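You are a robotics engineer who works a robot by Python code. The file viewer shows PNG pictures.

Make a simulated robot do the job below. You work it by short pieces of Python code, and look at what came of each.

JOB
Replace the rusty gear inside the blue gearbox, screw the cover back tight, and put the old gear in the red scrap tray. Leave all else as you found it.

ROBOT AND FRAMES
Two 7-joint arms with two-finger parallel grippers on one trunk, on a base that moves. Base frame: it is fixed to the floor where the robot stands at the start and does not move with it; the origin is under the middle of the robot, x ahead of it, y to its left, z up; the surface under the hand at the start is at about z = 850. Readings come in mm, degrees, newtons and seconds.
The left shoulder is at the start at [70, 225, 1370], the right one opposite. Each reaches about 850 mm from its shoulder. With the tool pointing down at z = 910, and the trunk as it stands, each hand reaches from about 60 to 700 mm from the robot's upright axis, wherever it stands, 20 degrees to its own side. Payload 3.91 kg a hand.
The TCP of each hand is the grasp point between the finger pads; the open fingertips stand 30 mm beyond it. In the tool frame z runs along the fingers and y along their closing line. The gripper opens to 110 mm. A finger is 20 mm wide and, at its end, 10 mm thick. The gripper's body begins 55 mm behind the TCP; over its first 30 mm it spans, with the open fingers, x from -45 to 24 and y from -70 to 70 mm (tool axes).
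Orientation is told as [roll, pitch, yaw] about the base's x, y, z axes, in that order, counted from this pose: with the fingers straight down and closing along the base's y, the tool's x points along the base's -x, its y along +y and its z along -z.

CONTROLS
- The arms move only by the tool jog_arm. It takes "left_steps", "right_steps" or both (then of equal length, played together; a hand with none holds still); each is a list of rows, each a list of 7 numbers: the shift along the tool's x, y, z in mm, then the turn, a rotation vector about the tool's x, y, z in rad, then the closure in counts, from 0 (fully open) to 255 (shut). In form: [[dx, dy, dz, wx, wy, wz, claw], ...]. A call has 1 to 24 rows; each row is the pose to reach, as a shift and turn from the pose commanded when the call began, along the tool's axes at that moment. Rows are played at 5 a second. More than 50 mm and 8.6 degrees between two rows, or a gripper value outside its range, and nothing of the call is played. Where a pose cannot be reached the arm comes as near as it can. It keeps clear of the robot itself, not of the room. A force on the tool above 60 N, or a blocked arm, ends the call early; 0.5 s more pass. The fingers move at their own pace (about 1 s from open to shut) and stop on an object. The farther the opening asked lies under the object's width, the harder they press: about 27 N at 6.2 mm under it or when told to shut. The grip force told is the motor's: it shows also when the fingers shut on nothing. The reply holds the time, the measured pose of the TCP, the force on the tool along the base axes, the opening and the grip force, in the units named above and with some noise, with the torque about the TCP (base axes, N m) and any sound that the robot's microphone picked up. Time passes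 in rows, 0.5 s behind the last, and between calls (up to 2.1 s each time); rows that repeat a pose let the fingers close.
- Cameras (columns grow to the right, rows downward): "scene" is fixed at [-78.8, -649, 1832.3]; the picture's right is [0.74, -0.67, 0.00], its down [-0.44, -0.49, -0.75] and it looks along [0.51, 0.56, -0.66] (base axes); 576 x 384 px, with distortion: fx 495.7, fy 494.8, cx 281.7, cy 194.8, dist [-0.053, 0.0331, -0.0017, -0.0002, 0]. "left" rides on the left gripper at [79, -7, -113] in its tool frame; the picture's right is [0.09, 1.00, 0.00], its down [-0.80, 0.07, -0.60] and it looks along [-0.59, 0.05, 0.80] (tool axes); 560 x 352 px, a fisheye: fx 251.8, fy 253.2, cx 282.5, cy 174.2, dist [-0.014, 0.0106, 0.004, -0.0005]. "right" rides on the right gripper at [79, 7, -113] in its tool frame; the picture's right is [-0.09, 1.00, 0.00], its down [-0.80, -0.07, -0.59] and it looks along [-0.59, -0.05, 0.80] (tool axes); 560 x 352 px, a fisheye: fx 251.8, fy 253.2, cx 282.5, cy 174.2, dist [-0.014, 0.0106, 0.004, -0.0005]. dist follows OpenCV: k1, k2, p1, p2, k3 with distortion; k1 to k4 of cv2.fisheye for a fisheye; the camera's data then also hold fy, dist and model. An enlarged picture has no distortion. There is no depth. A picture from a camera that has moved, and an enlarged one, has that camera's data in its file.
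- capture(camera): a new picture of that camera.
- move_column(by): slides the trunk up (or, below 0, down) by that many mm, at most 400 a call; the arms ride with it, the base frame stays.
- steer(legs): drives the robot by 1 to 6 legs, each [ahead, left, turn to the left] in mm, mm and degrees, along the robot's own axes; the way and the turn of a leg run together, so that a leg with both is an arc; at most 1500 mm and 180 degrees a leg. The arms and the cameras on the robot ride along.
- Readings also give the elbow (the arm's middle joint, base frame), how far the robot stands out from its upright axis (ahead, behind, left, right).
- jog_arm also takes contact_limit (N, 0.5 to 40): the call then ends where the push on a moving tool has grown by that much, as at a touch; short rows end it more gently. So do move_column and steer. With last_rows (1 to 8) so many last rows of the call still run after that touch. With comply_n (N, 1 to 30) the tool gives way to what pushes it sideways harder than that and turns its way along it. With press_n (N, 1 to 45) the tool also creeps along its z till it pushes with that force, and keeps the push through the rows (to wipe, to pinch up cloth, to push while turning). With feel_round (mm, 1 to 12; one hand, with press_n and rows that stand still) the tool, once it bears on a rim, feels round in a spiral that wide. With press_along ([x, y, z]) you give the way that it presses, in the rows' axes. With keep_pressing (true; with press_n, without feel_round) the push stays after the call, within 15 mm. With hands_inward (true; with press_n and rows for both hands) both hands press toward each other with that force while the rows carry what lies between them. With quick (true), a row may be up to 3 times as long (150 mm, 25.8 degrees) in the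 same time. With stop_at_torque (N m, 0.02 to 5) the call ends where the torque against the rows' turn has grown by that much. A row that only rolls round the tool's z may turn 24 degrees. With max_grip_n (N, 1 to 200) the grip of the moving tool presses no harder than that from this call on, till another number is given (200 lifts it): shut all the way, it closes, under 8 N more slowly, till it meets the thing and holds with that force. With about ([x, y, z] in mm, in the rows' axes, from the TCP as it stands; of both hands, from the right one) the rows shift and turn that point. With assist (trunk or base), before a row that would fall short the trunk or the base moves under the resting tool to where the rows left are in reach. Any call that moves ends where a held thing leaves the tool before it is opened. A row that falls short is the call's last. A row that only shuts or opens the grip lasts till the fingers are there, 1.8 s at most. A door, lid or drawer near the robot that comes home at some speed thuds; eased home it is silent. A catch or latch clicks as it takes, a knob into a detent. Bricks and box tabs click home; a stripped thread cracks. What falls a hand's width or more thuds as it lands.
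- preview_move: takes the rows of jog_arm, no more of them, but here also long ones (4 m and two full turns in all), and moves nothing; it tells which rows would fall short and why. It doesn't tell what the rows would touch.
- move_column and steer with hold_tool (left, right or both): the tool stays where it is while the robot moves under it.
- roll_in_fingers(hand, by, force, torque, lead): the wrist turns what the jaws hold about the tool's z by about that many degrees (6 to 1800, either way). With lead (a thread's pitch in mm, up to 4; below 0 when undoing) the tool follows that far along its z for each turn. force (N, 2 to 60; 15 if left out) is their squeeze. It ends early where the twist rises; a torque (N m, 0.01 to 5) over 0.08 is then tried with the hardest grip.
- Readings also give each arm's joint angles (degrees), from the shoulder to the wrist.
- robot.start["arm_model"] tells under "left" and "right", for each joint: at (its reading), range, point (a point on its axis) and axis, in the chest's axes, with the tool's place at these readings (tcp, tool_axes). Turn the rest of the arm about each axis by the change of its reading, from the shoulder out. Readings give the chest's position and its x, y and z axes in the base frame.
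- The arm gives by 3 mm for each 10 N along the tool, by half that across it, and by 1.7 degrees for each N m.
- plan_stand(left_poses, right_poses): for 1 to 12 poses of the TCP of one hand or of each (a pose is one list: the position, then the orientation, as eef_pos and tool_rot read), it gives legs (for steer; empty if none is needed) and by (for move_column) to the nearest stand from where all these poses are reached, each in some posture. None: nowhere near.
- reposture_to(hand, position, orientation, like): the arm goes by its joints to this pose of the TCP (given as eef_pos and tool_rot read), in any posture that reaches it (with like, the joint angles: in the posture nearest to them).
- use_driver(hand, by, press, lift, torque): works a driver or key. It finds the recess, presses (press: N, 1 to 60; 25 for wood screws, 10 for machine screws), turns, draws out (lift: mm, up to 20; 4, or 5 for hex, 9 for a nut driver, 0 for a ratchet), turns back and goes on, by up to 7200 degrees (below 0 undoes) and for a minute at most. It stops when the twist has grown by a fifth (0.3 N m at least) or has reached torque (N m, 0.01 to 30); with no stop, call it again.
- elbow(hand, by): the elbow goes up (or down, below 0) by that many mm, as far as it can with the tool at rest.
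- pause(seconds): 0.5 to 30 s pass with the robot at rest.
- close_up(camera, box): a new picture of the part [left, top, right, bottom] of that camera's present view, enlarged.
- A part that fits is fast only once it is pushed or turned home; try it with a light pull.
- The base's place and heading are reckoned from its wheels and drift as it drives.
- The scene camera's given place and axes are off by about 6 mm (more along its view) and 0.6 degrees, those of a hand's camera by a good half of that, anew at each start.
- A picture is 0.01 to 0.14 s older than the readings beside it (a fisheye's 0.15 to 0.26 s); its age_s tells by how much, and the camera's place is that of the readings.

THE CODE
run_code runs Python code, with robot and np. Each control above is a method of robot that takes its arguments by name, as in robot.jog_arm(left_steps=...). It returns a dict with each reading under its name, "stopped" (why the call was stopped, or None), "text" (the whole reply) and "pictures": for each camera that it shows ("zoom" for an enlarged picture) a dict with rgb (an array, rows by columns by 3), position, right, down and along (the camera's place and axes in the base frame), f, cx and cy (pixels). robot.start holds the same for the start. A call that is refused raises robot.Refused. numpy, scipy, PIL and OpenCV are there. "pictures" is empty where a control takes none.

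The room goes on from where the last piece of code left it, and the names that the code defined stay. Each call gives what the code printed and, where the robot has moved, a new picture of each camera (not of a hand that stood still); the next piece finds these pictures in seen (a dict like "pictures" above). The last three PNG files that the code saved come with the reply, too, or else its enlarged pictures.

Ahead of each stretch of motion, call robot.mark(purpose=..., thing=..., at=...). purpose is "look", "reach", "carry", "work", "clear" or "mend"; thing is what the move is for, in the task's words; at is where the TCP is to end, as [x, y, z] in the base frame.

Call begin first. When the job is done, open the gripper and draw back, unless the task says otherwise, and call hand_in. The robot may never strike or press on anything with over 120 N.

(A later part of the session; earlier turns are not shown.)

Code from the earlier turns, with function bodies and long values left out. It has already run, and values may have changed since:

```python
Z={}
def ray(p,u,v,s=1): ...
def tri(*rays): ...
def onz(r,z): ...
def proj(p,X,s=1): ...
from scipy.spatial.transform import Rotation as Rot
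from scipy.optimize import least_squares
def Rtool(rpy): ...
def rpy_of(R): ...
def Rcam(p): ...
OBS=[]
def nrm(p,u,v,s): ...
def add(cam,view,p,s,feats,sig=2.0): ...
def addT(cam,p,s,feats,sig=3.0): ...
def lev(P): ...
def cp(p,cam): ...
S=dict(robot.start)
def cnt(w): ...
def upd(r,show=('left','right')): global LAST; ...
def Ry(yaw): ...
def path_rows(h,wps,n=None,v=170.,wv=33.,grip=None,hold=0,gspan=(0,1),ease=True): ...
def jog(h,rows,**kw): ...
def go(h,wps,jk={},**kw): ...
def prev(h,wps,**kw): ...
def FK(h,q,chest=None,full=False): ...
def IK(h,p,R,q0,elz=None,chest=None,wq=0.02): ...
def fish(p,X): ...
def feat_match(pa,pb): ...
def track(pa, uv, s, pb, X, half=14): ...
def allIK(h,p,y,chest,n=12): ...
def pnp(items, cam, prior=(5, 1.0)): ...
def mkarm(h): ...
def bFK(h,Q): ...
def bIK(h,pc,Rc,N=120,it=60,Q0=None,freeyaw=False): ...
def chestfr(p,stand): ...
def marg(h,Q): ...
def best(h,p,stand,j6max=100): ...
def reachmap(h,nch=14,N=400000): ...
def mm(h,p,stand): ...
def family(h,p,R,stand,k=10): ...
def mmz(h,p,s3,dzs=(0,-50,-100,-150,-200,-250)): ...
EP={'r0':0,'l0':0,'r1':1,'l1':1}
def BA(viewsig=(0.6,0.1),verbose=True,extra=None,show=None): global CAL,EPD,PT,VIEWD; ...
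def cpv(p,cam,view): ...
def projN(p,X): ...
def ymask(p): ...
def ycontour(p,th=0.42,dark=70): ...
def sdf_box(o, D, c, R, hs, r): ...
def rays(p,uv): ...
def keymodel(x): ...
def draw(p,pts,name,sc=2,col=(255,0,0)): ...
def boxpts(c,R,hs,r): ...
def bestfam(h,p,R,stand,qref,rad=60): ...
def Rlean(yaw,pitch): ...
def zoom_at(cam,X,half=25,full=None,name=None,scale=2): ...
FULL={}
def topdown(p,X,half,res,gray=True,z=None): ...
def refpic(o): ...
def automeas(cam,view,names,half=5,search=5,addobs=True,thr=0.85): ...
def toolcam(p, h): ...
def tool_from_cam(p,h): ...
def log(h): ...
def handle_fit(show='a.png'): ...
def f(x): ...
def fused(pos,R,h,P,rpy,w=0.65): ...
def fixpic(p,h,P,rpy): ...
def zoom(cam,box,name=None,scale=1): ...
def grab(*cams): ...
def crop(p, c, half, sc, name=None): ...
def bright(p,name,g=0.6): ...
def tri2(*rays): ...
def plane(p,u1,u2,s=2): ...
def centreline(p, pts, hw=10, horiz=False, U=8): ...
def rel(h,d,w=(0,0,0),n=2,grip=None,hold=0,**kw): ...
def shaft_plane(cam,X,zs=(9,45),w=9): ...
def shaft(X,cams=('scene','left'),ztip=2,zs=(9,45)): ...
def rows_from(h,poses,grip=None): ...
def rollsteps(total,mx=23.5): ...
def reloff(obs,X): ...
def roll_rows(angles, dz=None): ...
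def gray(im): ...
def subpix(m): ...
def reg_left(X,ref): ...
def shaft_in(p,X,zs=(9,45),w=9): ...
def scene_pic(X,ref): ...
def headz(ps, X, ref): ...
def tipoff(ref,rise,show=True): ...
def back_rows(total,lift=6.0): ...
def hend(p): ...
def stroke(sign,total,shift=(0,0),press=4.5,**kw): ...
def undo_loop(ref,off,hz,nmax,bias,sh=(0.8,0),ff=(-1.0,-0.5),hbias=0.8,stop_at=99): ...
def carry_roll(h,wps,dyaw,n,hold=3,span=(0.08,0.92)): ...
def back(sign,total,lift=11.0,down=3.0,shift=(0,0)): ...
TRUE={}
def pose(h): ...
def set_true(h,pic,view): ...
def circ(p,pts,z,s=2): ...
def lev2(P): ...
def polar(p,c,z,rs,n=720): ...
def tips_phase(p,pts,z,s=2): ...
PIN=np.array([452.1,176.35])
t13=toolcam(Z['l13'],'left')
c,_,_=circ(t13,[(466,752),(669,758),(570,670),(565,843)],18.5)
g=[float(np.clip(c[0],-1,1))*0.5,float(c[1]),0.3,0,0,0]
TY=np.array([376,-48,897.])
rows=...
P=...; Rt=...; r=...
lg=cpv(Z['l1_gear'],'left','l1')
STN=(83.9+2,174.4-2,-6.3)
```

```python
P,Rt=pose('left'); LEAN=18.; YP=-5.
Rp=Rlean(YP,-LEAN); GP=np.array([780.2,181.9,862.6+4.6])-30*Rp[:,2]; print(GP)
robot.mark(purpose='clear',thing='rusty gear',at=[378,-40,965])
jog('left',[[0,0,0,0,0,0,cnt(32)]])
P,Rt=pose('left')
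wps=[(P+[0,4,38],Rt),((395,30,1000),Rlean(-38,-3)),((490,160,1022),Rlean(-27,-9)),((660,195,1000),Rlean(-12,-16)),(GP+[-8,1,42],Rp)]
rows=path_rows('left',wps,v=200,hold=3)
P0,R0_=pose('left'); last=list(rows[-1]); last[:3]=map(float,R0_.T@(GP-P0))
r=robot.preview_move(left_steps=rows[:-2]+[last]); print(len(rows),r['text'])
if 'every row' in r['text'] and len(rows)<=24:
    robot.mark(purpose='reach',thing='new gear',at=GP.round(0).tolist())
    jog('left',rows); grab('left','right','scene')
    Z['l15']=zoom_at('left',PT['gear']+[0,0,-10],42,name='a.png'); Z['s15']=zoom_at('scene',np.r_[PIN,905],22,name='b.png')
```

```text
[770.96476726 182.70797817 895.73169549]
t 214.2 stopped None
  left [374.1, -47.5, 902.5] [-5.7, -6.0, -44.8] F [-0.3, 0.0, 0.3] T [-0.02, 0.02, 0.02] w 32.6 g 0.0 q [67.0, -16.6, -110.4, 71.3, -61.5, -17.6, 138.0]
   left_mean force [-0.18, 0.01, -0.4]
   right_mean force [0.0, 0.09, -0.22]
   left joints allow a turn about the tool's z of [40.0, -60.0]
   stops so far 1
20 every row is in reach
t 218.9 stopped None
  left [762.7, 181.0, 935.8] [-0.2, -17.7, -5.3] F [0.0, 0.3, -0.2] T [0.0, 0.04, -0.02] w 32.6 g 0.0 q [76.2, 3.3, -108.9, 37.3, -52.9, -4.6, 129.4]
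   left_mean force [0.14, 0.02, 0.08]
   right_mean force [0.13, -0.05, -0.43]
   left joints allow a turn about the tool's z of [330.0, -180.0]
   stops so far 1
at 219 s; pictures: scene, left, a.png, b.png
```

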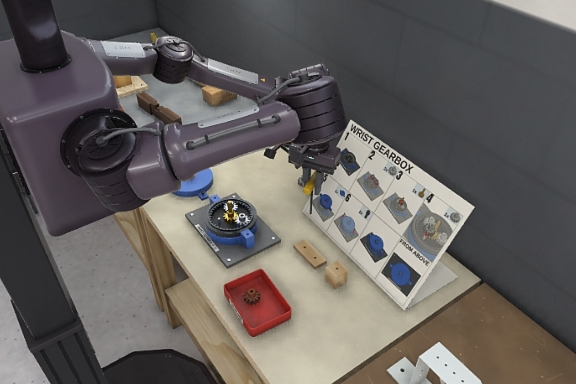

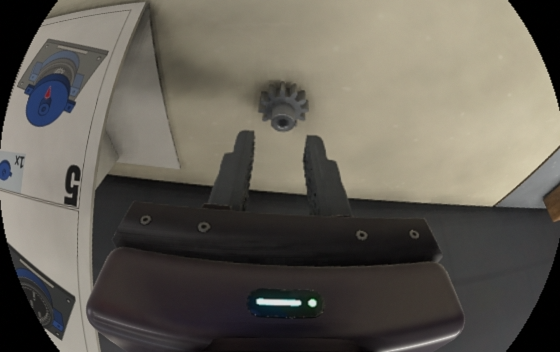

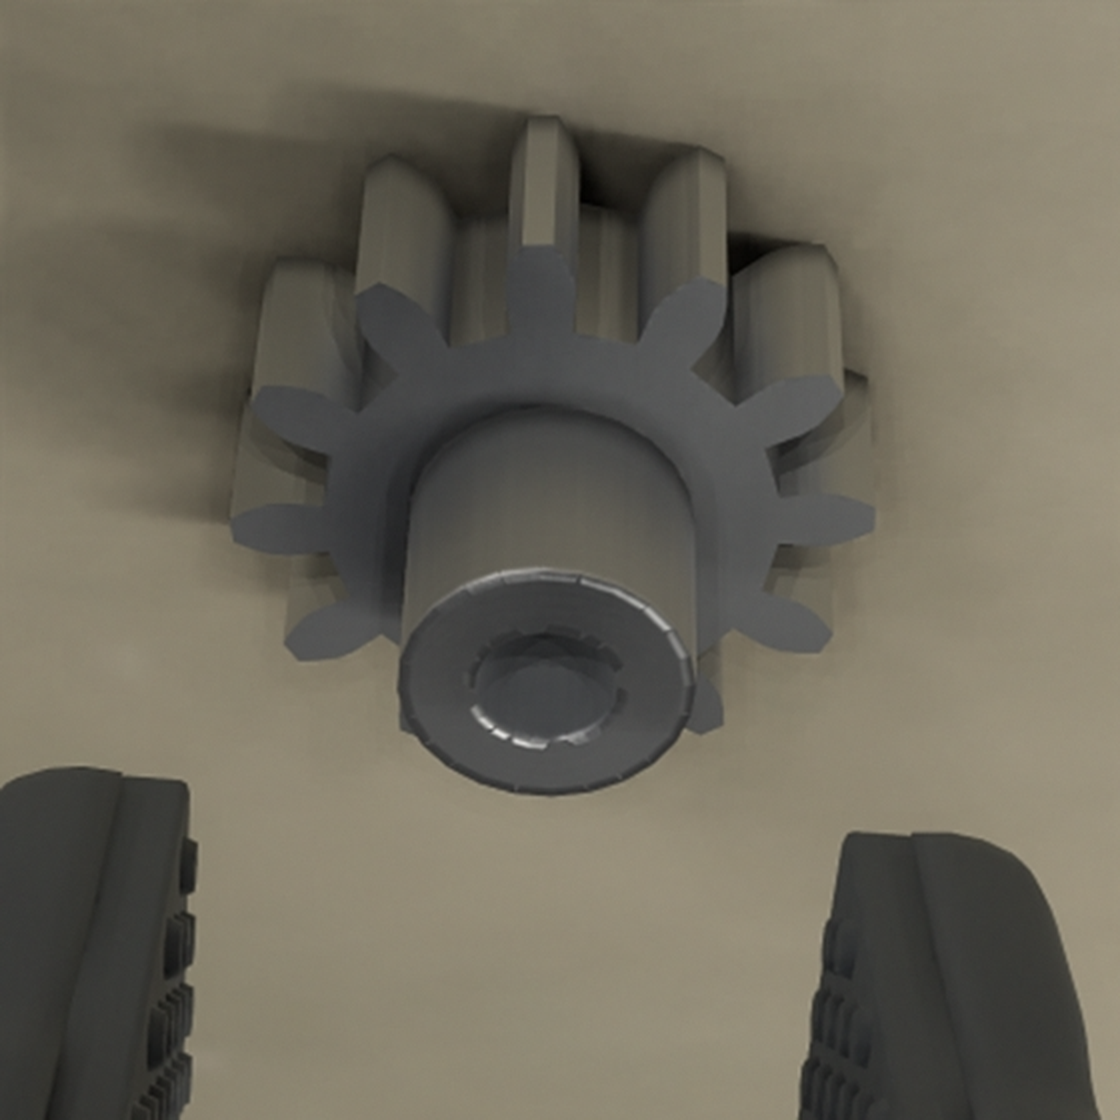

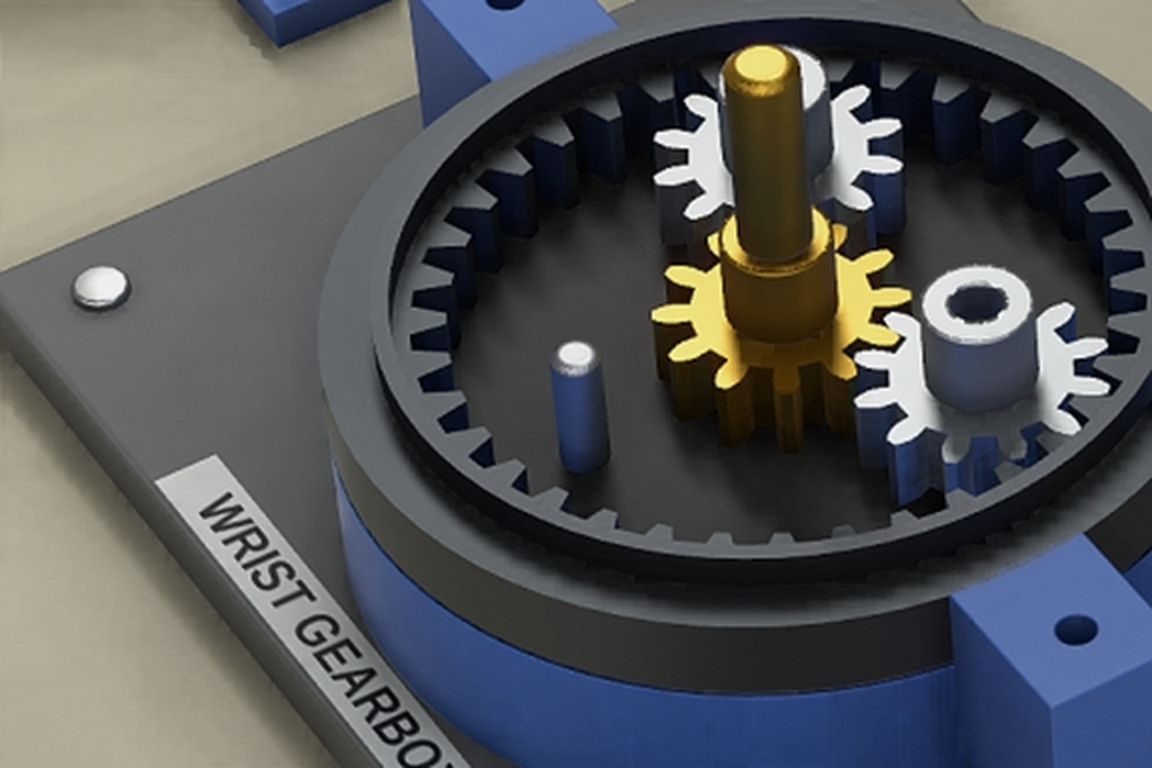

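```python
def gearfit(p,top,bot,hub,x0,s=2,tiltsig=None,quiet=False):
    """pose of the gear (origin: middle of its underside) in the frame of camera p; top/bot: tooth tip pixels; hub: pixels on the hub's top rim"""
    def pts(x):
        R=Rot.from_rotvec(np.radians(x[3:6])).as_matrix()@x0[1]; return x0[0]+x[:3],R
    def f(x):
        c,R=pts(x); o=[]
        for lst,h in ((top,12.),(bot,0.)):
            for uv in lst:
                oo,d=ray(p,*uv,s); n=R[:,2]; q=R.T@(oo+d*((c+h*n-oo)@n)/(d@n)-c); a=np.round(np.arctan2(q[1],q[0])/(np.pi/6))*np.pi/6
                o+=list((proj(p,c+R@[20.33*np.cos(a),20.33*np.sin(a),h],s)-uv)/2.)
        for uv in hub:
            oo,d=ray(p,*uv,s); n=R[:,2]; q=R.T@(oo+d*((c+x[6]*n-oo)@n)/(d@n)-c); o.append((np.hypot(q[0],q[1])-x[7])/0.12)
        o+=[(x[6]-HUBH)/0.15,(x[7]-HUBR)/0.08]
        if tiltsig: o+=list(x[3:5]/tiltsig)
        return np.array(o)
    r=least_squares(f,np.r_[np.zeros(6),HUBH,HUBR],loss='soft_l1'); c,R=pts(r.x); sd=np.sqrt(np.diag(np.linalg.inv(r.jac.T@r.jac)))
    if not quiet: print('gear',c.round(2),'axis',R[:,2].round(4),'hub',r.x[6:].round(2),'sd',sd.round(2),'rms',np.sqrt(np.mean(r.fun**2)).round(2))
    return c,R
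HUBH,HUBR=25.8,8.9
l15=cp(Z['l15'],'left')
top=[(541,246),(714,283),(838,387),(875,518),(827,643),(713,729),(370,289),(255,398),(230,526),(293,649)]; bot=[(544,115),(712,151),(828,252),(381,160)]
hub=[(398,684),(697,682),(548,568),(548,797)]
c,R=gearfit(l15,top,bot,hub,(np.array([780.2,181.9,850.6]),Rot.from_euler('z',2.3,degrees=True).as_matrix()),tiltsig=0.25)
print('phase',np.degrees(np.arctan2(R[1,0],R[0,0])))
t15=toolcam(Z['l15'],'left'); Rt=Rcam(l15)@Rcam(t15).T; P=l15['position']-Rt@t15['position']; print(P,rpy_of(Rt))
TRUE['left']=(S['clock'],P,Rt)
GP=c+[0,0,12+4.6]-30*Rp[:,2]; print(GP)
rows=path_rows('left',[(GP+[-1,0,14],Rp),(GP,Rp)],v=70,grip=cnt(27),hold=3)
r=robot.preview_move(left_steps=rows); print(len(rows),r['text'])
if 'every row' in r['text']:
    jog('left',rows); grab('left'); Z['l16']=zoom('left',[235,90,325,185],'a.png',2)
```

```text
gear [778.2  181.21 850.9 ] axis [0.0109 0.001  0.9999] hub [26.63  8.99] sd [0.41 0.06 0.45 0.19 0.37 0.18 0.24 0.07] rms 1.9
phase 1.8308624736215007
[762.98946663 180.58471949 935.37589288] [ -0.22859624 -17.6563212   -5.20863521]
[768.96097701 182.01330482 896.03073964]
8 every row is in reach
t 221.3 stopped None
  left [769.6, 182.1, 895.4] [0.2, -18.3, -4.8] F [-0.1, 0.1, 0.1] T [-0.01, 0.02, 0.03] w 26.9 g 0.0 q [69.6, -5.8, -111.5, 18.3, -48.7, 0.5, 123.7]
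   left_mean force [0.1, -0.13, -0.11]
   right_mean force [0.14, -0.09, -0.64]
   left joints allow a turn about the tool's z of [320.0, -180.0]
   stops so far 1
at 221 s; pictures: scene, left, a.png
```

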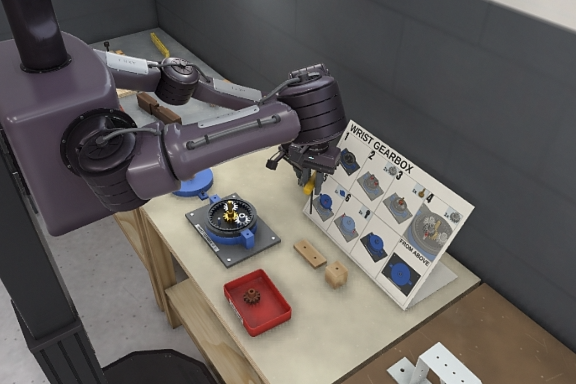

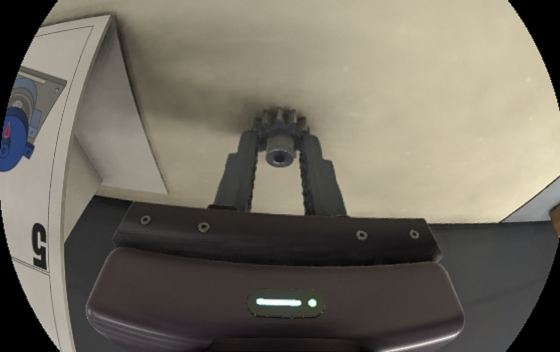

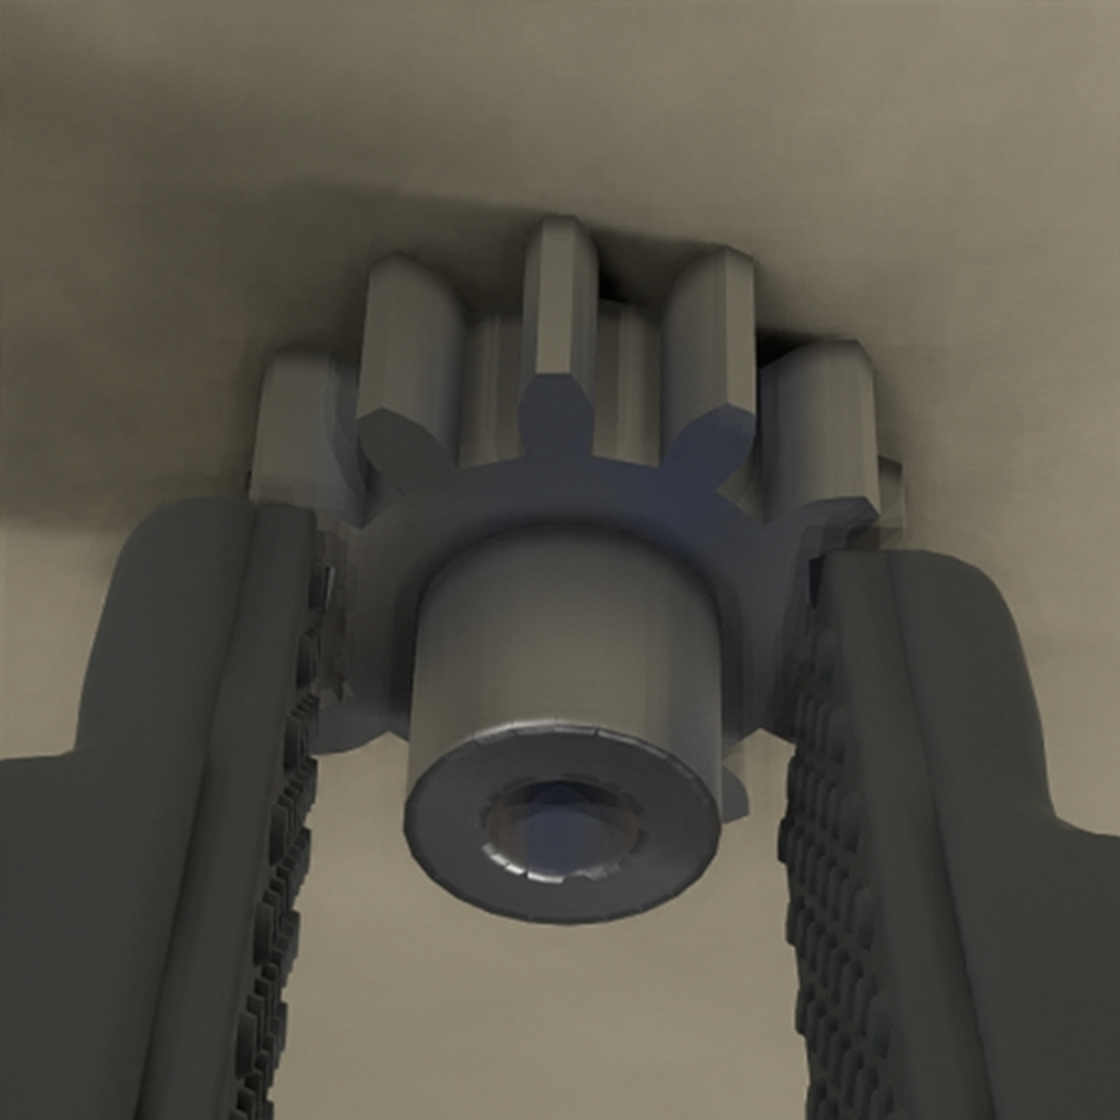

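```python
TH=12.
def gearfit(p,top,bot,hub,x0,s=2,tiltsig=None,free=False,quiet=False):
    def pts(x):
        R=Rot.from_rotvec(np.radians(x[3:6])).as_matrix()@x0[1]; return x0[0]+x[:3],R
    def f(x):
        c,R=pts(x); o=[]
        for lst,h in ((top,x[8]),(bot,0.)):
            for uv in lst:
                oo,d=ray(p,*uv,s); n=R[:,2]; q=R.T@(oo+d*((c+h*n-oo)@n)/(d@n)-c); a=np.round(np.arctan2(q[1],q[0])/(np.pi/6))*np.pi/6
                o+=list((proj(p,c+R@[20.33*np.cos(a),20.33*np.sin(a),h],s)-uv)/2.)
        for uv in hub:
            oo,d=ray(p,*uv,s); n=R[:,2]; q=R.T@(oo+d*((c+x[6]*n-oo)@n)/(d@n)-c); o.append((np.hypot(q[0],q[1])-x[7])/0.12)
        k=30 if free else 1
        o+=[(x[6]-HUBH)/0.1/k,(x[7]-HUBR)/0.05/k,(x[8]-TH)/0.05/k]
        if tiltsig: o+=list(x[3:5]/tiltsig)
        return np.array(o)
    r=least_squares(f,np.r_[np.zeros(6),HUBH,HUBR,TH],loss='soft_l1'); c,R=pts(r.x); sd=np.sqrt(np.diag(np.linalg.inv(r.jac.T@r.jac)))
    if not quiet: print('gear',c.round(2),'axis',R[:,2].round(4),'dims',r.x[6:].round(2),'sd',sd.round(2),'rms',np.sqrt(np.mean(r.fun**2)).round(2))
    return c,R,r.x[6:]
c,R,dims=gearfit(l15,top,bot,hub,(np.array([780.2,181.9,850.6]),Rot.from_euler('z',2.3,degrees=True).as_matrix()),tiltsig=0.2,free=True)
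HUBH,HUBR,TH=dims
top16=[(553,374),(742,409),(871,506),(370,414)]; bot16=[(559,215),(741,251),(864,349),(388,257)]; hub16=[(403,824),(722,824),(560,718),(562,925)]
t16=toolcam(Z['l16'],'left'); P,Rt=pose('left')
cg,Rg,_=gearfit(t16,top16,bot16,hub16,(Rt.T@(c-P),Rt.T@R),tiltsig=0.3)
print('teeth-top centre in tool',(cg+Rg[:,2]*TH).round(2),'hub top',(cg+Rg[:,2]*HUBH).round(2))
print('finger low corner above teeth',(np.array([10,0,30.])-cg)@Rg[:,2]-TH,'tip centre off axis',(Rg.T@(np.array([0,0,30.])-cg)).round(2))
```

```text
gear [779.23 181.2  848.73] axis [0.0014 0.0009 1.    ] dims [28.14  9.1  13.13] sd [0.34 0.06 0.51 0.16 0.19 0.16 0.23 0.08 0.17] rms 0.7
gear [ 3.85  0.64 48.57] axis [-0.3116  0.0013 -0.9502] dims [28.12  9.11 13.14] sd [0.2  0.12 0.44 0.3  0.29 0.23 0.09 0.05 0.05] rms 0.56
teeth-top centre in tool [-0.24  0.66 36.09] hub top [-4.92  0.68 21.83]
finger low corner above teeth 2.5957281268573293 tip centre off axis [-2.19 -0.41 18.84]
at 221 s; pictures: none, as the robot has not moved
```

```python
g=[-2.2,0.65,2.0,0,0,0]
r=jog('left',[g+[cnt(24)],g+[cnt(22)],g+[255],g+[255]])
grab('left'); Z['l17']=zoom('left',[235,90,325,185],'a.png',2)
```

```text
t 222.6 stopped None
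  left [774.7, 183.1, 894.5] [0.2, -18.0, -4.8] F [0.3, -0.4, 2.7] T [-0.01, 0.01, -0.02] w 17.2 g 27.1 q [68.2, -11.4, -123.5, 8.9, -46.9, 11.8, 128.9]
   left_mean force [0.03, 0.13, 2.56]
   right_mean force [-0.02, -0.34, -0.65]
   left joints allow a turn about the tool's z of [320.0, -40.0]
   stops so far 1
at 223 s; pictures: scene, left, a.png
```

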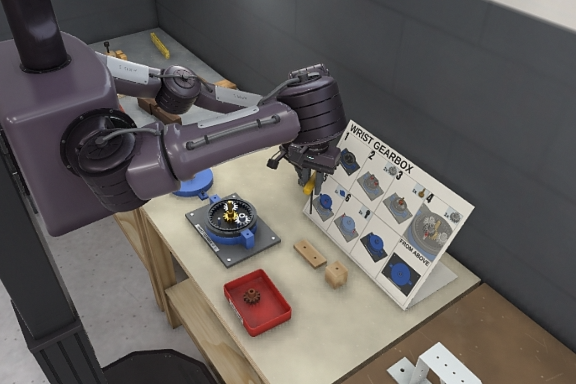

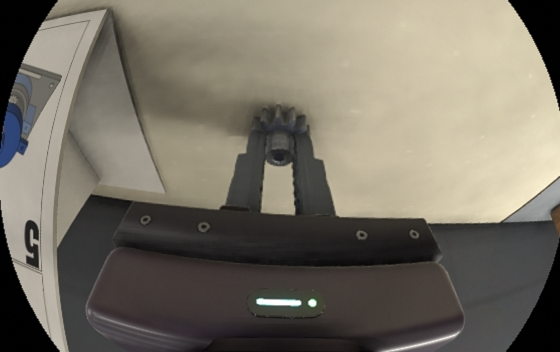

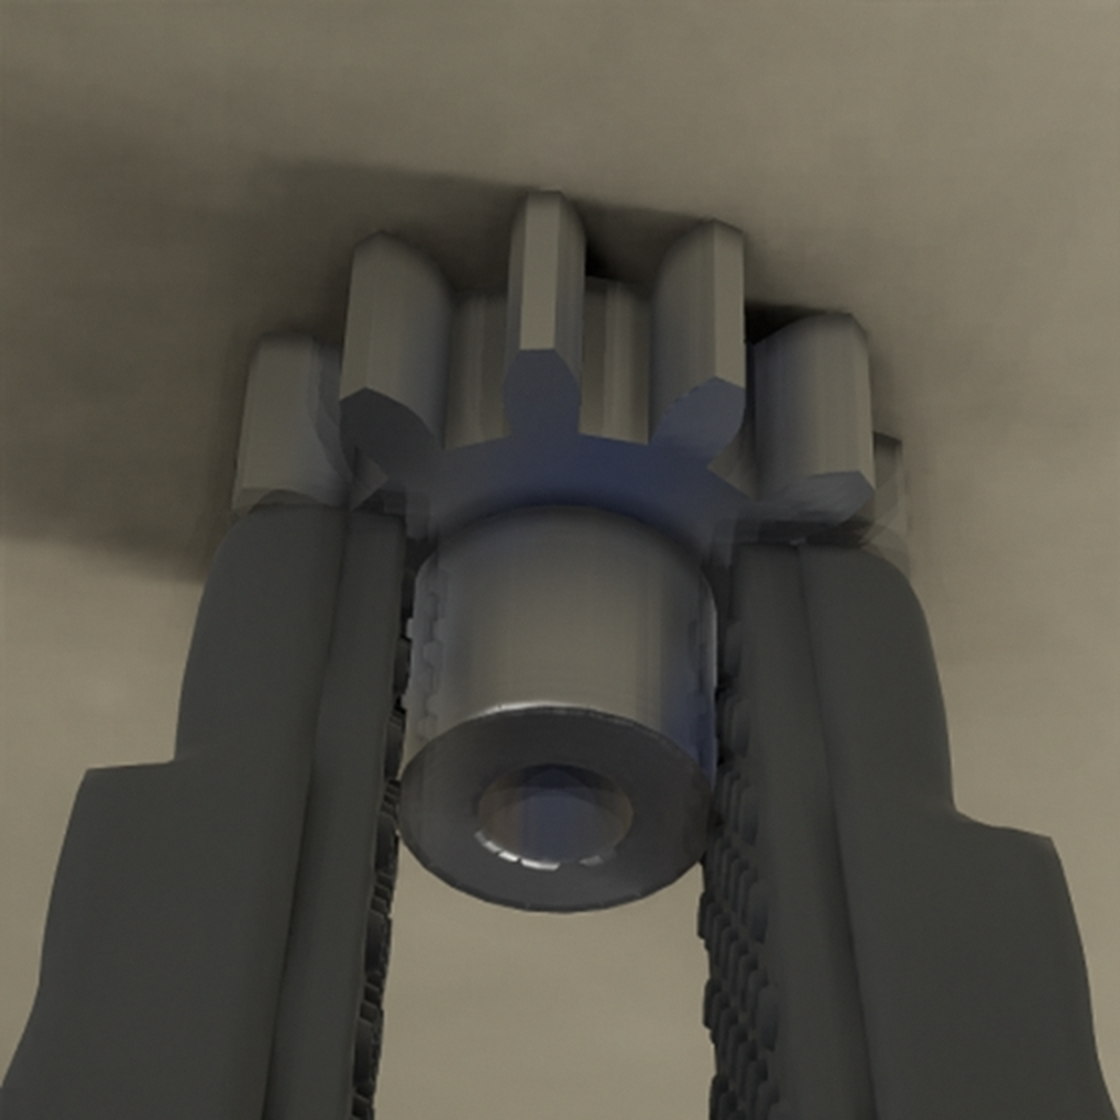

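```python
t17=toolcam(Z['l17'],'left')
cg,Rg,_=gearfit(t17,[(538,350),(732,381),(869,482),(354,395)],[(545,192),(729,224),(858,322),(369,238)],[(398,812),(718,815),(555,704),(557,913)],(cg,Rg),tiltsig=0.4)
print('phase in tool',np.degrees(np.arctan2((Rlean(0,-18)@Rg)[1,0],(Rlean(0,-18)@Rg)[0,0])))
s15=cp(Z['s15'],'scene'); o,d=ray(s15,575,353,2); t=((PIN-o[:2])@d[:2])/(d[:2]@d[:2]); print('pin top',o+d*t)
o,d=ray(s15,585,458,2); t=((PIN-o[:2])@d[:2])/(d[:2]@d[:2]); print('pin foot',o+d*t)
def tool_for_gear(cw,phase,cg,Rg):
    Rw=Rot.from_euler('z',phase,degrees=True).as_matrix(); Rt=Rw@Rg.T; return np.array(cw,float)-Rt@cg,Rt
for ph in (7.45,-22.55): print(ph,rpy_of(tool_for_gear([*PIN,920],ph,cg,Rg)[1]))
PH=-22.55
Ph,Rh=tool_for_gear([*PIN,922],PH,cg,Rg); P,Rt=pose('left')
wps=[(P+[-2,0,22],Rt),(P+[-50,4,85],Rlean(-8,-18)),((600,188,1022),Rlean(-18,-18)),(Ph+[25,2,52],Rh),(Ph+[0,0,22],Rh),(Ph,Rh)]
rows=path_rows('left',wps,v=180,hold=4)
P0,R0_=pose('left'); last=list(rows[-1]); last[:3]=map(float,R0_.T@(Ph+[0,0,-34]-P0))
r=robot.preview_move(left_steps=rows[:-3]+[last]); print(len(rows),r['text'])
W=np.array([P0+R0_@np.array(k[:3])+(R0_@Rot.from_rotvec(k[3:6]).as_matrix())@cg for k in rows]); print(W.round(0).tolist())
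```

```text
gear [ 5.93  0.08 46.54] axis [-0.3077  0.0064 -0.9515] dims [28.12  9.07 13.13] sd [0.18 0.11 0.39 0.29 0.28 0.26 0.09 0.06 0.05] rms 0.53
phase in tool 8.136172303771234
pin top [452.44076724 176.13101506 910.61286975]
pin foot [452.28006472 176.23433586 888.00474031]
7.45 [  0.38817694 -17.91791897  -0.80576741]
-22.55 [  0.38817694 -17.91791897 -30.80576741]
18 every row is in reach
[[783.0, 183.0, 861.0], [776.0, 183.0, 887.0], [754.0, 185.0, 916.0], [728.0, 186.0, 937.0], [698.0, 186.0, 953.0], [664.0, 186.0, 966.0], [629.0, 186.0, 974.0], [594.0, 185.0, 976.0], [557.0, 183.0, 976.0], [520.0, 181.0, 975.0], [488.0, 179.0, 974.0], [460.0, 177.0, 961.0], [452.0, 176.0, 935.0], [452.0, 176.0, 922.0], [452.0, 176.0, 922.0], [452.0, 176.0, 922.0], [452.0, 176.0, 922.0], [452.0, 176.0, 922.0]]
at 223 s; pictures: scene
```

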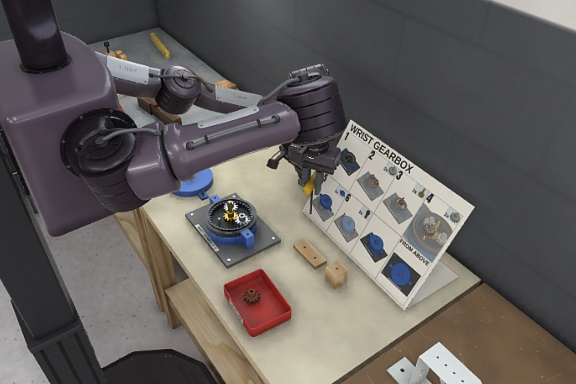

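```python
wps=[(P+[-2,0,22],Rt),(P+[-50,4,85],Rlean(-8,-18)),((600,188,1022),Rlean(-18,-18)),(Ph+[22,3,56],Rh),(Ph+[-1,0,34],Rh),(Ph,Rh)]
rows=path_rows('left',wps,v=165,hold=4); print(len(rows))
robot.mark(purpose='carry',thing='new gear onto the free pin',at=(Ph+[0,0,-33]).round(0).tolist())
r=jog('left',rows); grab('left','right','scene')
Z['l18']=zoom('left',[190,30,380,200],'a.png',2); Z['l18g']=zoom('left',[235,65,325,185],'b.png',2); Z['s18']=zoom_at('scene',np.r_[PIN,915],22,name='c.png')
```

```text
20
t 227.3 stopped None
  left [443.2, 183.3, 966.1] [0.5, -18.0, -30.7] F [-0.6, -0.6, -0.4] T [0.02, 0.0, 0.02] w 17.2 g 26.7 q [74.3, 30.5, -107.9, 119.4, -63.5, -40.7, 148.0]
   left_mean force [0.17, -0.21, -1.16]
   right_mean force [0.04, -0.03, -0.16]
   left joints allow a turn about the tool's z of [340.0, -30.0]
   stops so far 1
at 227 s; pictures: scene, left, a.png, b.png, c.png
```

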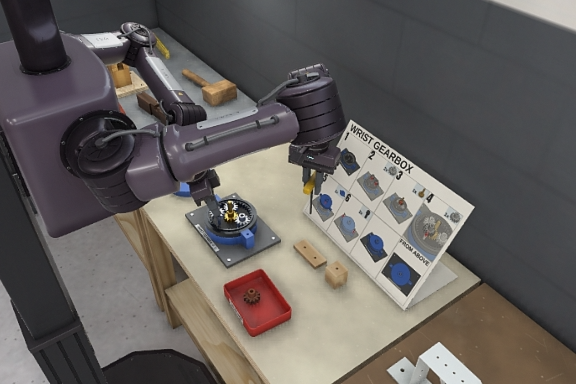

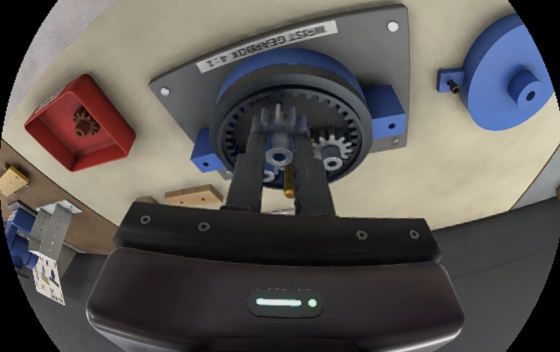

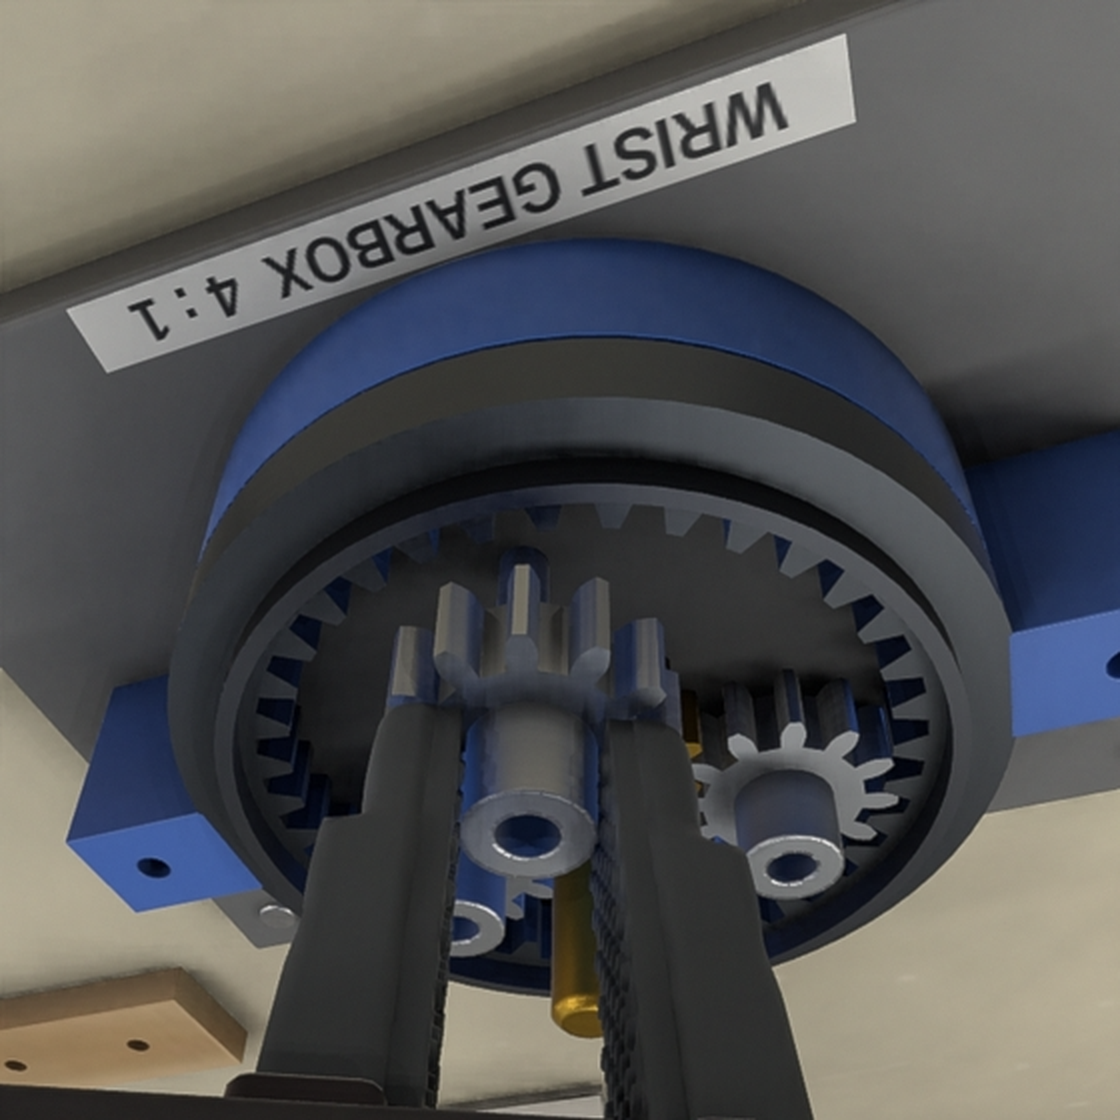

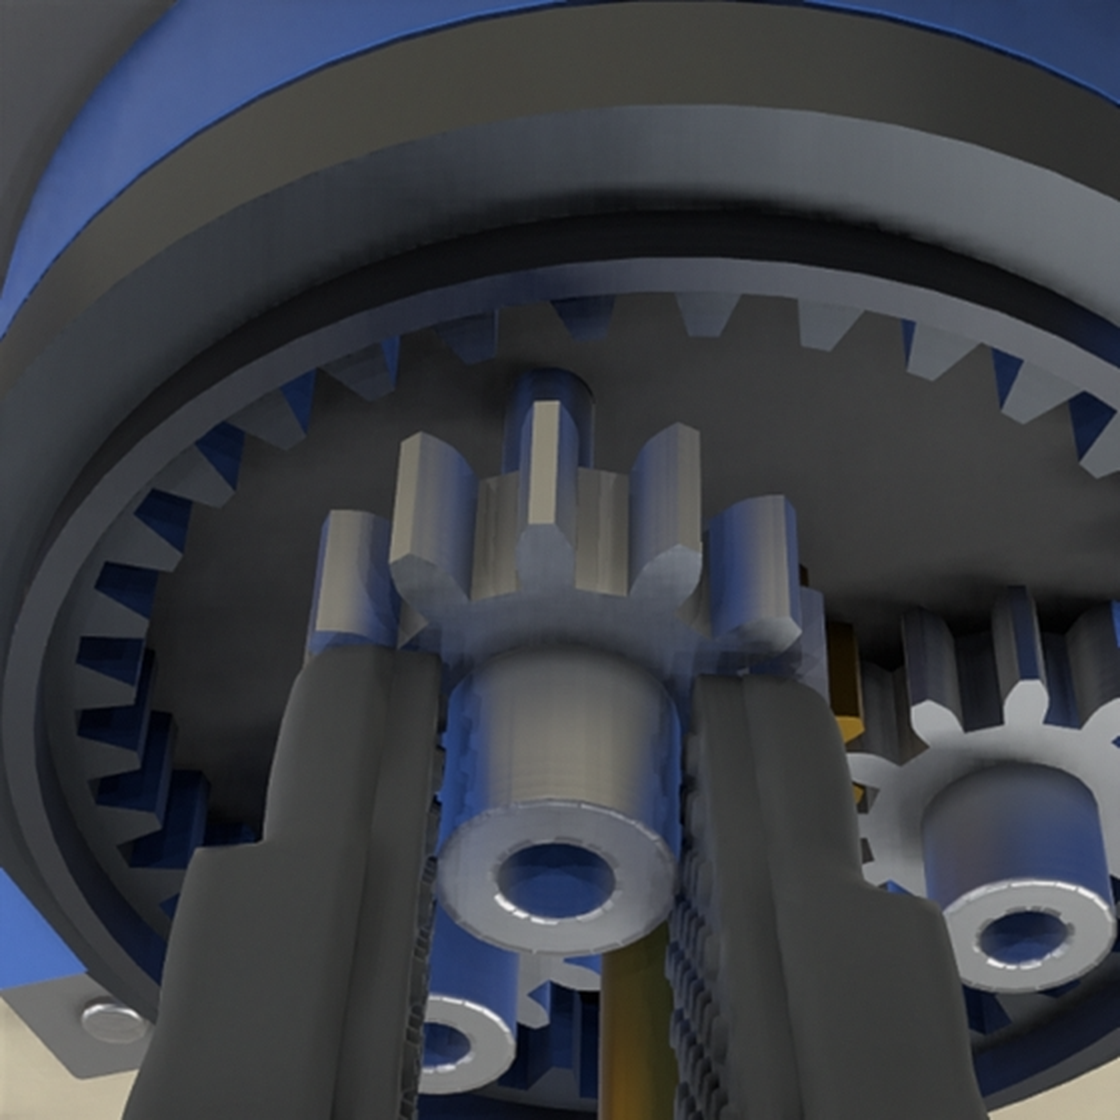

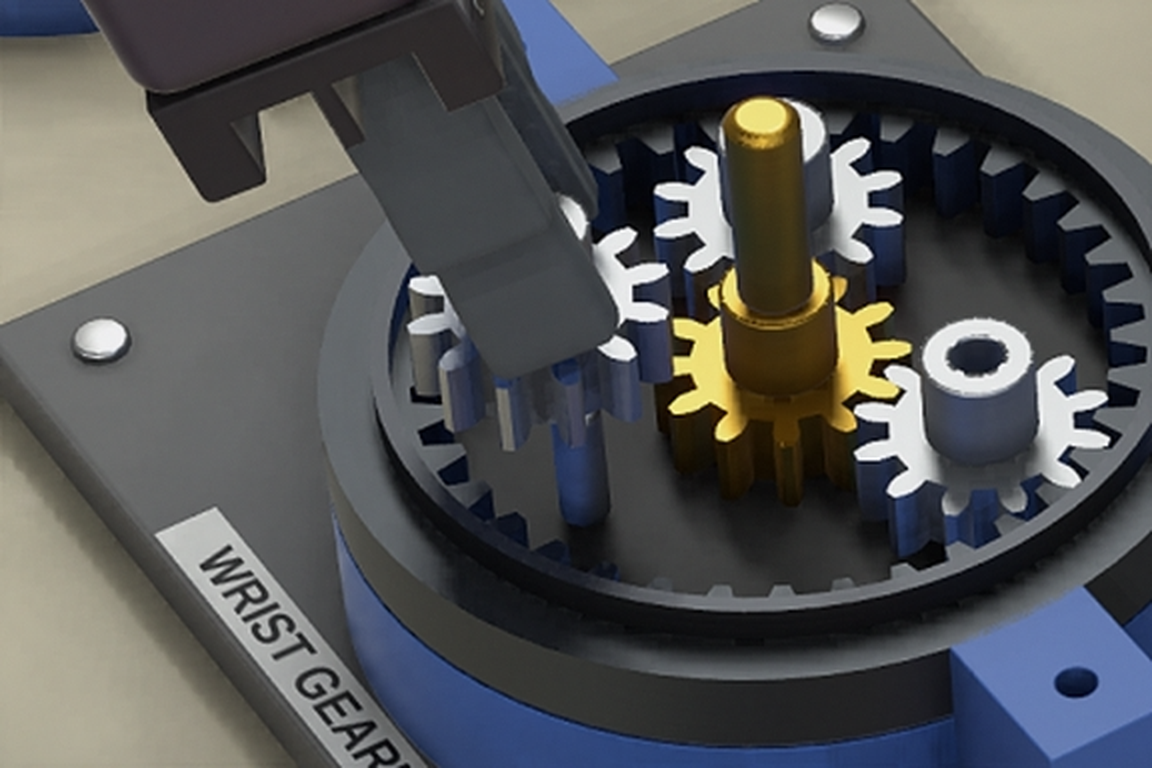

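```python
EP['l18']=2
add('left','l18',Z['l18'],2,dict(holeR=(153,867),lab1=(66,309),lab2=(846,34),lab3=(856,122),lab4=(107,373),lugR_n=(67,843),lugR_f=(137,912),h1=(15,1065),h2=(138,1045),p3=(793,868),rvFR=(277,916)),2)
add('left','l18',Z['l18g'],2,dict(p3=(1025,937),p2=(433,1046)),3)
for o in OBS:
    if 'pic' not in o: o['pic']=refpic(o)
automeas('left','l18',['rvNR','rvNL','holeL'],thr=0.9)
BA(viewsig=(0.8,0.1),extra=lev2,show=['shaft','holeR','holeL','rust','p2','p3'])
def gearfit2(views,c0,R0g):
    def pts(x): return c0+x[:3],Rot.from_rotvec(np.radians(x[3:6])).as_matrix()@R0g
    def f(x):
        c,R=pts(x); o=[]
        for p,top,bot,hub,sg in views:
            for lst,h in ((top,TH),(bot,0.)):
                for uv in lst:
                    oo,d=ray(p,*uv,2); n=R[:,2]; q=R.T@(oo+d*((c+h*n-oo)@n)/(d@n)-c); a=np.round(np.arctan2(q[1],q[0])/(np.pi/6))*np.pi/6
                    o+=list((proj(p,c+R@[20.33*np.cos(a),20.33*np.sin(a),h],2)-uv)/sg)
            for uv in hub:
                oo,d=ray(p,*uv,2); n=R[:,2]; q=R.T@(oo+d*((c+HUBH*n-oo)@n)/(d@n)-c); o.append((np.hypot(q[0],q[1])-HUBR)/0.12)
        return np.array(o)
    r=least_squares(f,np.zeros(6),loss='soft_l1'); c,R=pts(r.x); sd=np.sqrt(np.diag(np.linalg.inv(r.jac.T@r.jac)))
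    print('gear',c.round(2),'axis',R[:,2].round(4),'phase',round(np.degrees(np.arctan2(R[1,0],R[0,0]))%30,2),'sd',sd.round(2),'rms',np.sqrt(np.mean(r.fun**2)).round(2)); return c,R
set_true('left',Z['l18g'],'l18'); P,Rt=pose('left')
lv=(cpv(Z['l18g'],'left','l18'),[(542,524),(694,550),(794,626),(398,561)],[(546,400),(690,427),(789,500),(411,437)],[(438,875),(678,882),(557,799),(558,956)],2)
sv=(cp(Z['s18'],'scene'),[(632,230),(666,267),(668,311),(630,358),(410,288),(409,330),(446,368),(507,391)],[(511,449),(450,428),(575,447)],[],2)
c1,R1=gearfit2([lv],P+Rt@cg,Rt@Rg); c2,R2=gearfit2([sv],c1,R1); cw,Rw=gearfit2([lv,sv],c1,R1)
print('rigid',(P+Rt@cg).round(2),(Rt@Rg)[:,2].round(4))
s15=cp(Z['s15'],'scene'); l18g=lv[0]
print('pin foot by left',onz(ray(l18g,552,369,2),888.3),'scene',onz(ray(s15,585,458,2),888.3),onz(ray(s15,575,353,2),910.6))
```

```text
l18 {'rvNR': (0.94, [2.5, -0.1]), 'rvNL': (0.93, [2.2, -1.1]), 'holeL': (0.99, [1.9, -1.2])}
cost 61.2 n 312
scene [ 0.51 -0.44  2.69  0.29  0.23 -0.22] [2.6  2.56 2.22 0.11 0.11 0.07]
left [ 1.17 -1.58 -3.48  0.37  0.26  0.2 ] [0.16 0.34 0.91 0.08 0.05 0.05]
right [ 2.98  1.38  0.32 -0.29  0.2  -0.04] [0.24 0.36 0.9  0.09 0.08 0.05]
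tool [  9.73  29.91  55.7   22.79 -63.33  25.49  46.44  23.48   6.7  -87.33]
epochs [[ 0.03 -0.32 -0.07]
 [ 0.27 -0.04 -0.03]]
l0 [-0.07 -0.7   0.04  0.03 -0.04  0.03]
l1 [ 0.49  0.19 -0.66  0.02  0.07  0.05]
l12 [ 0.13 -2.06 -0.33 -0.02 -0.05 -0.04]
l18 [-1.72  0.86  0.54 -0.05  0.02 -0.01]
l4 [-0.65  0.39 -0.16  0.02  0.04 -0.01]
l7 [ 1.62 -0.25  0.36  0.04 -0.14 -0.02]
r0 [ 0.07  0.69 -0.58  0.01  0.02 -0.04]
r1 [-0.48 -0.19  0.09  0.    0.03  0.03]
r11 [ 0.44 -0.16  0.41  0.11 -0.03  0.04]
r4 [-0.33  0.23 -0.04  0.    0.01  0.01]
r7 [ 0.39  0.32  0.3   0.03 -0.03 -0.05]
holeL [499.6 258.6 902.8] [0.6 0.5 0.9]
holeR [476.6  84.2 902.8] [0.6 0.5 0.9]
p2 [501.9 138.3 916.9] [0.6 0.4 0.9]
p3 [509.9 199.9 916.9] [0.6 0.5 0.9]
rust [452.4 176.3 916.9] [0.6 0.5 0.9]
shaft [488.1 171.1 952.7] [0.5 0.4 0.8]
[('Tright', 'ff_p', array([-0.1, -2.5]))]
left true [441.79 183.84 966.55] [  0.41 -18.01 -30.68] read [443.2, 183.3, 966.1] [0.5, -18.0, -30.7]
gear [449.06 179.79 920.22] axis [ 0.0151 -0.0088  0.9998] phase 7.62 sd [0.32 0.2  0.29 0.45 0.37 0.52] rms 1.27
gear [455.52 187.67 910.81] axis [-0.0018 -0.0169  0.9999] phase 8.51 sd [3.76 5.86 6.32 1.2  0.96 0.87] rms 1.06
gear [450.19 179.62 919.43] axis [ 0.0045 -0.0092  0.9999] phase 8.63 sd [0.14 0.16 0.13 0.46 0.38 0.4 ] rms 1.4
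rigid [449.53 179.73 920.45] [-0.0017  0.0005  1.    ]
pin foot by left [449.8 177.4 888.3] scene [452.6 176.1 888.3] [452.9 176.3 910.6]
at 227 s; pictures: 467_zoom.png, 468_zoom.png, 469_zoom.png
```

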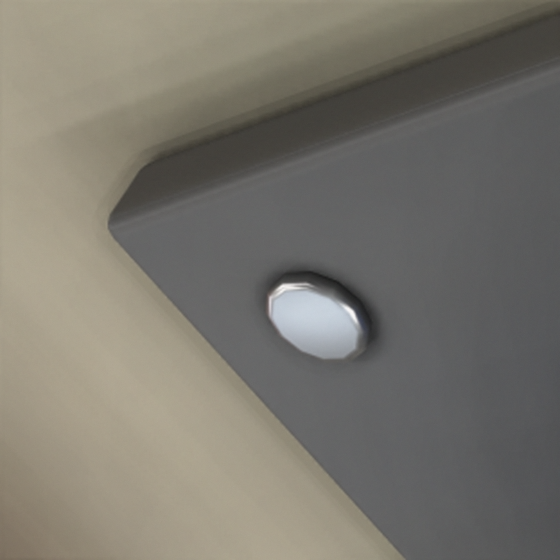

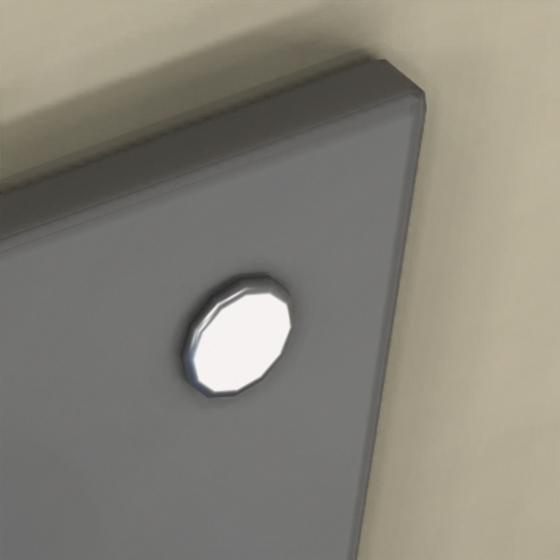

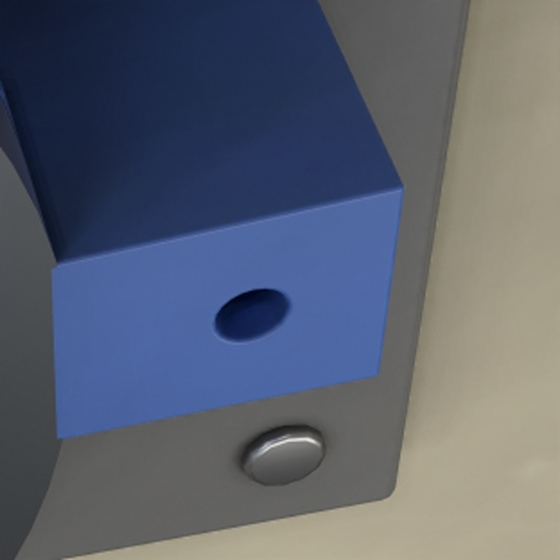

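```python
cw=np.array([449.95,179.65,919.85]); Rw=Rot.from_rotvec([0.003,0.002,0]).as_matrix()@Rot.from_euler('z',8.1-30,degrees=True).as_matrix()
cg2,Rg2=Rt.T@(cw-P),Rt.T@Rw
PIN=np.array([452.45,176.2])
def locate(h,names,view,half=5,search=5,thr=0.88,verbose=True):
    grab(h); n0=len(OBS); automeas(h,view,names,half=half,search=search,thr=thr); new=OBS[n0:]; del OBS[n0:]
    p=cp(FULL[h],h); R=Rcam(p); pos=p['position']
    def f(x):
        Rn=Rot.from_rotvec(np.radians(x[3:])).as_matrix()@R; o=[]
        for ob in new:
            d=Rn.T@(PT[ob['name']]-pos-x[:3]); o+=list((d[:2]/d[2]-ob['n'])/ob['sig'])
        return np.r_[o,x[:3]/1.5,x[3:]/0.12]
    s=least_squares(f,np.zeros(6),loss='soft_l1'); Rn=Rot.from_rotvec(np.radians(s.x[3:])).as_matrix()@R
    t=toolcam(FULL[h],h); Rt=Rn@Rcam(t).T; P=pos+s.x[:3]-Rt@t['position']; TRUE[h]=(S['clock'],P,Rt)
    print(h,'true',P.round(2),rpy_of(Rt).round(2),'corr',s.x.round(2),'n',len(new),'rms',np.sqrt(np.mean(s.fun**2)).round(2)); 
    global LOC; LOC=(pos+s.x[:3],Rn)
    return P,Rt
def placed(p):
    q=dict(p); q['position']=LOC[0]; q['right'],q['down'],q['along']=LOC[1].T; return q
GF=['lab1','lab2','lab3','lab4','holeR','holeL','rvNR','rvNL','p3','lugR_f']
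def gear_now(view):
    P,Rt=locate('left',GF,view); c=P+Rt@cg2; R=Rt@Rg2
    print('gear',c.round(2),'off',(c[:2]-PIN).round(2),'axis',R[:,2].round(4),'phase',round(np.degrees(np.arctan2(R[1,0],R[0,0]))%30,2)); return c,R
Pn,Rn=tool_for_gear([*PIN,912.8],7.45-30,cg2,Rg2)
go('left',[(Pn+[0,0,4],Rn),(Pn,Rn)],v=30,ease=False,hold=4)
c,R=gear_now('l19'); grab('scene')
Z['l19g']=zoom('left',[235,65,325,185],'b.png',2); Z['s19']=zoom_at('scene',np.r_[PIN,915],22,name='c.png')
```

```text
t 228.6 stopped None
  left [445.8, 179.2, 958.1] [0.3, -18.5, -31.6] F [-0.5, -0.7, -1.8] T [-0.03, -0.01, -0.01] w 17.2 g 26.9 q [73.6, 30.5, -108.5, 118.2, -61.1, -41.1, 144.9]
   left_mean force [-0.1, 0.18, -0.93]
   right_mean force [-0.12, -0.06, -0.15]
   left joints allow a turn about the tool's z of [340.0, -50.0]
   stops so far 1
l19 {'lab1': (0.99, [0.0, 0.1]), 'lab2': (0.98, [0.1, 0.0]), 'lab3': (1.0, [0.1, 0.0]), 'lab4': (1.0, [0.1, 0.1]), 'holeR': (0.99, [0.3, -0.1]), 'holeL': (1.0, [0.0, 0.1]), 'rvNR': (1.0, [0.3, 0.1]), 'rvNL': (1.0, [0.0, 0.0]), 'p3': (0.98, [0.3, 0.2]), 'lugR_f': (0.99, [0.5, -0.2])}
left true [445.98 179.26 958.31] [  0.28 -18.42 -31.57] corr [ 0.03 -0.15  0.08  0.04  0.04 -0.03] n 10 rms 0.35
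gear [454.29 174.67 911.68] off [ 1.84 -1.53] axis [-0.0029  0.0026  1.    ] phase 7.17
at 229 s; pictures: scene, left, b.png, c.png
```

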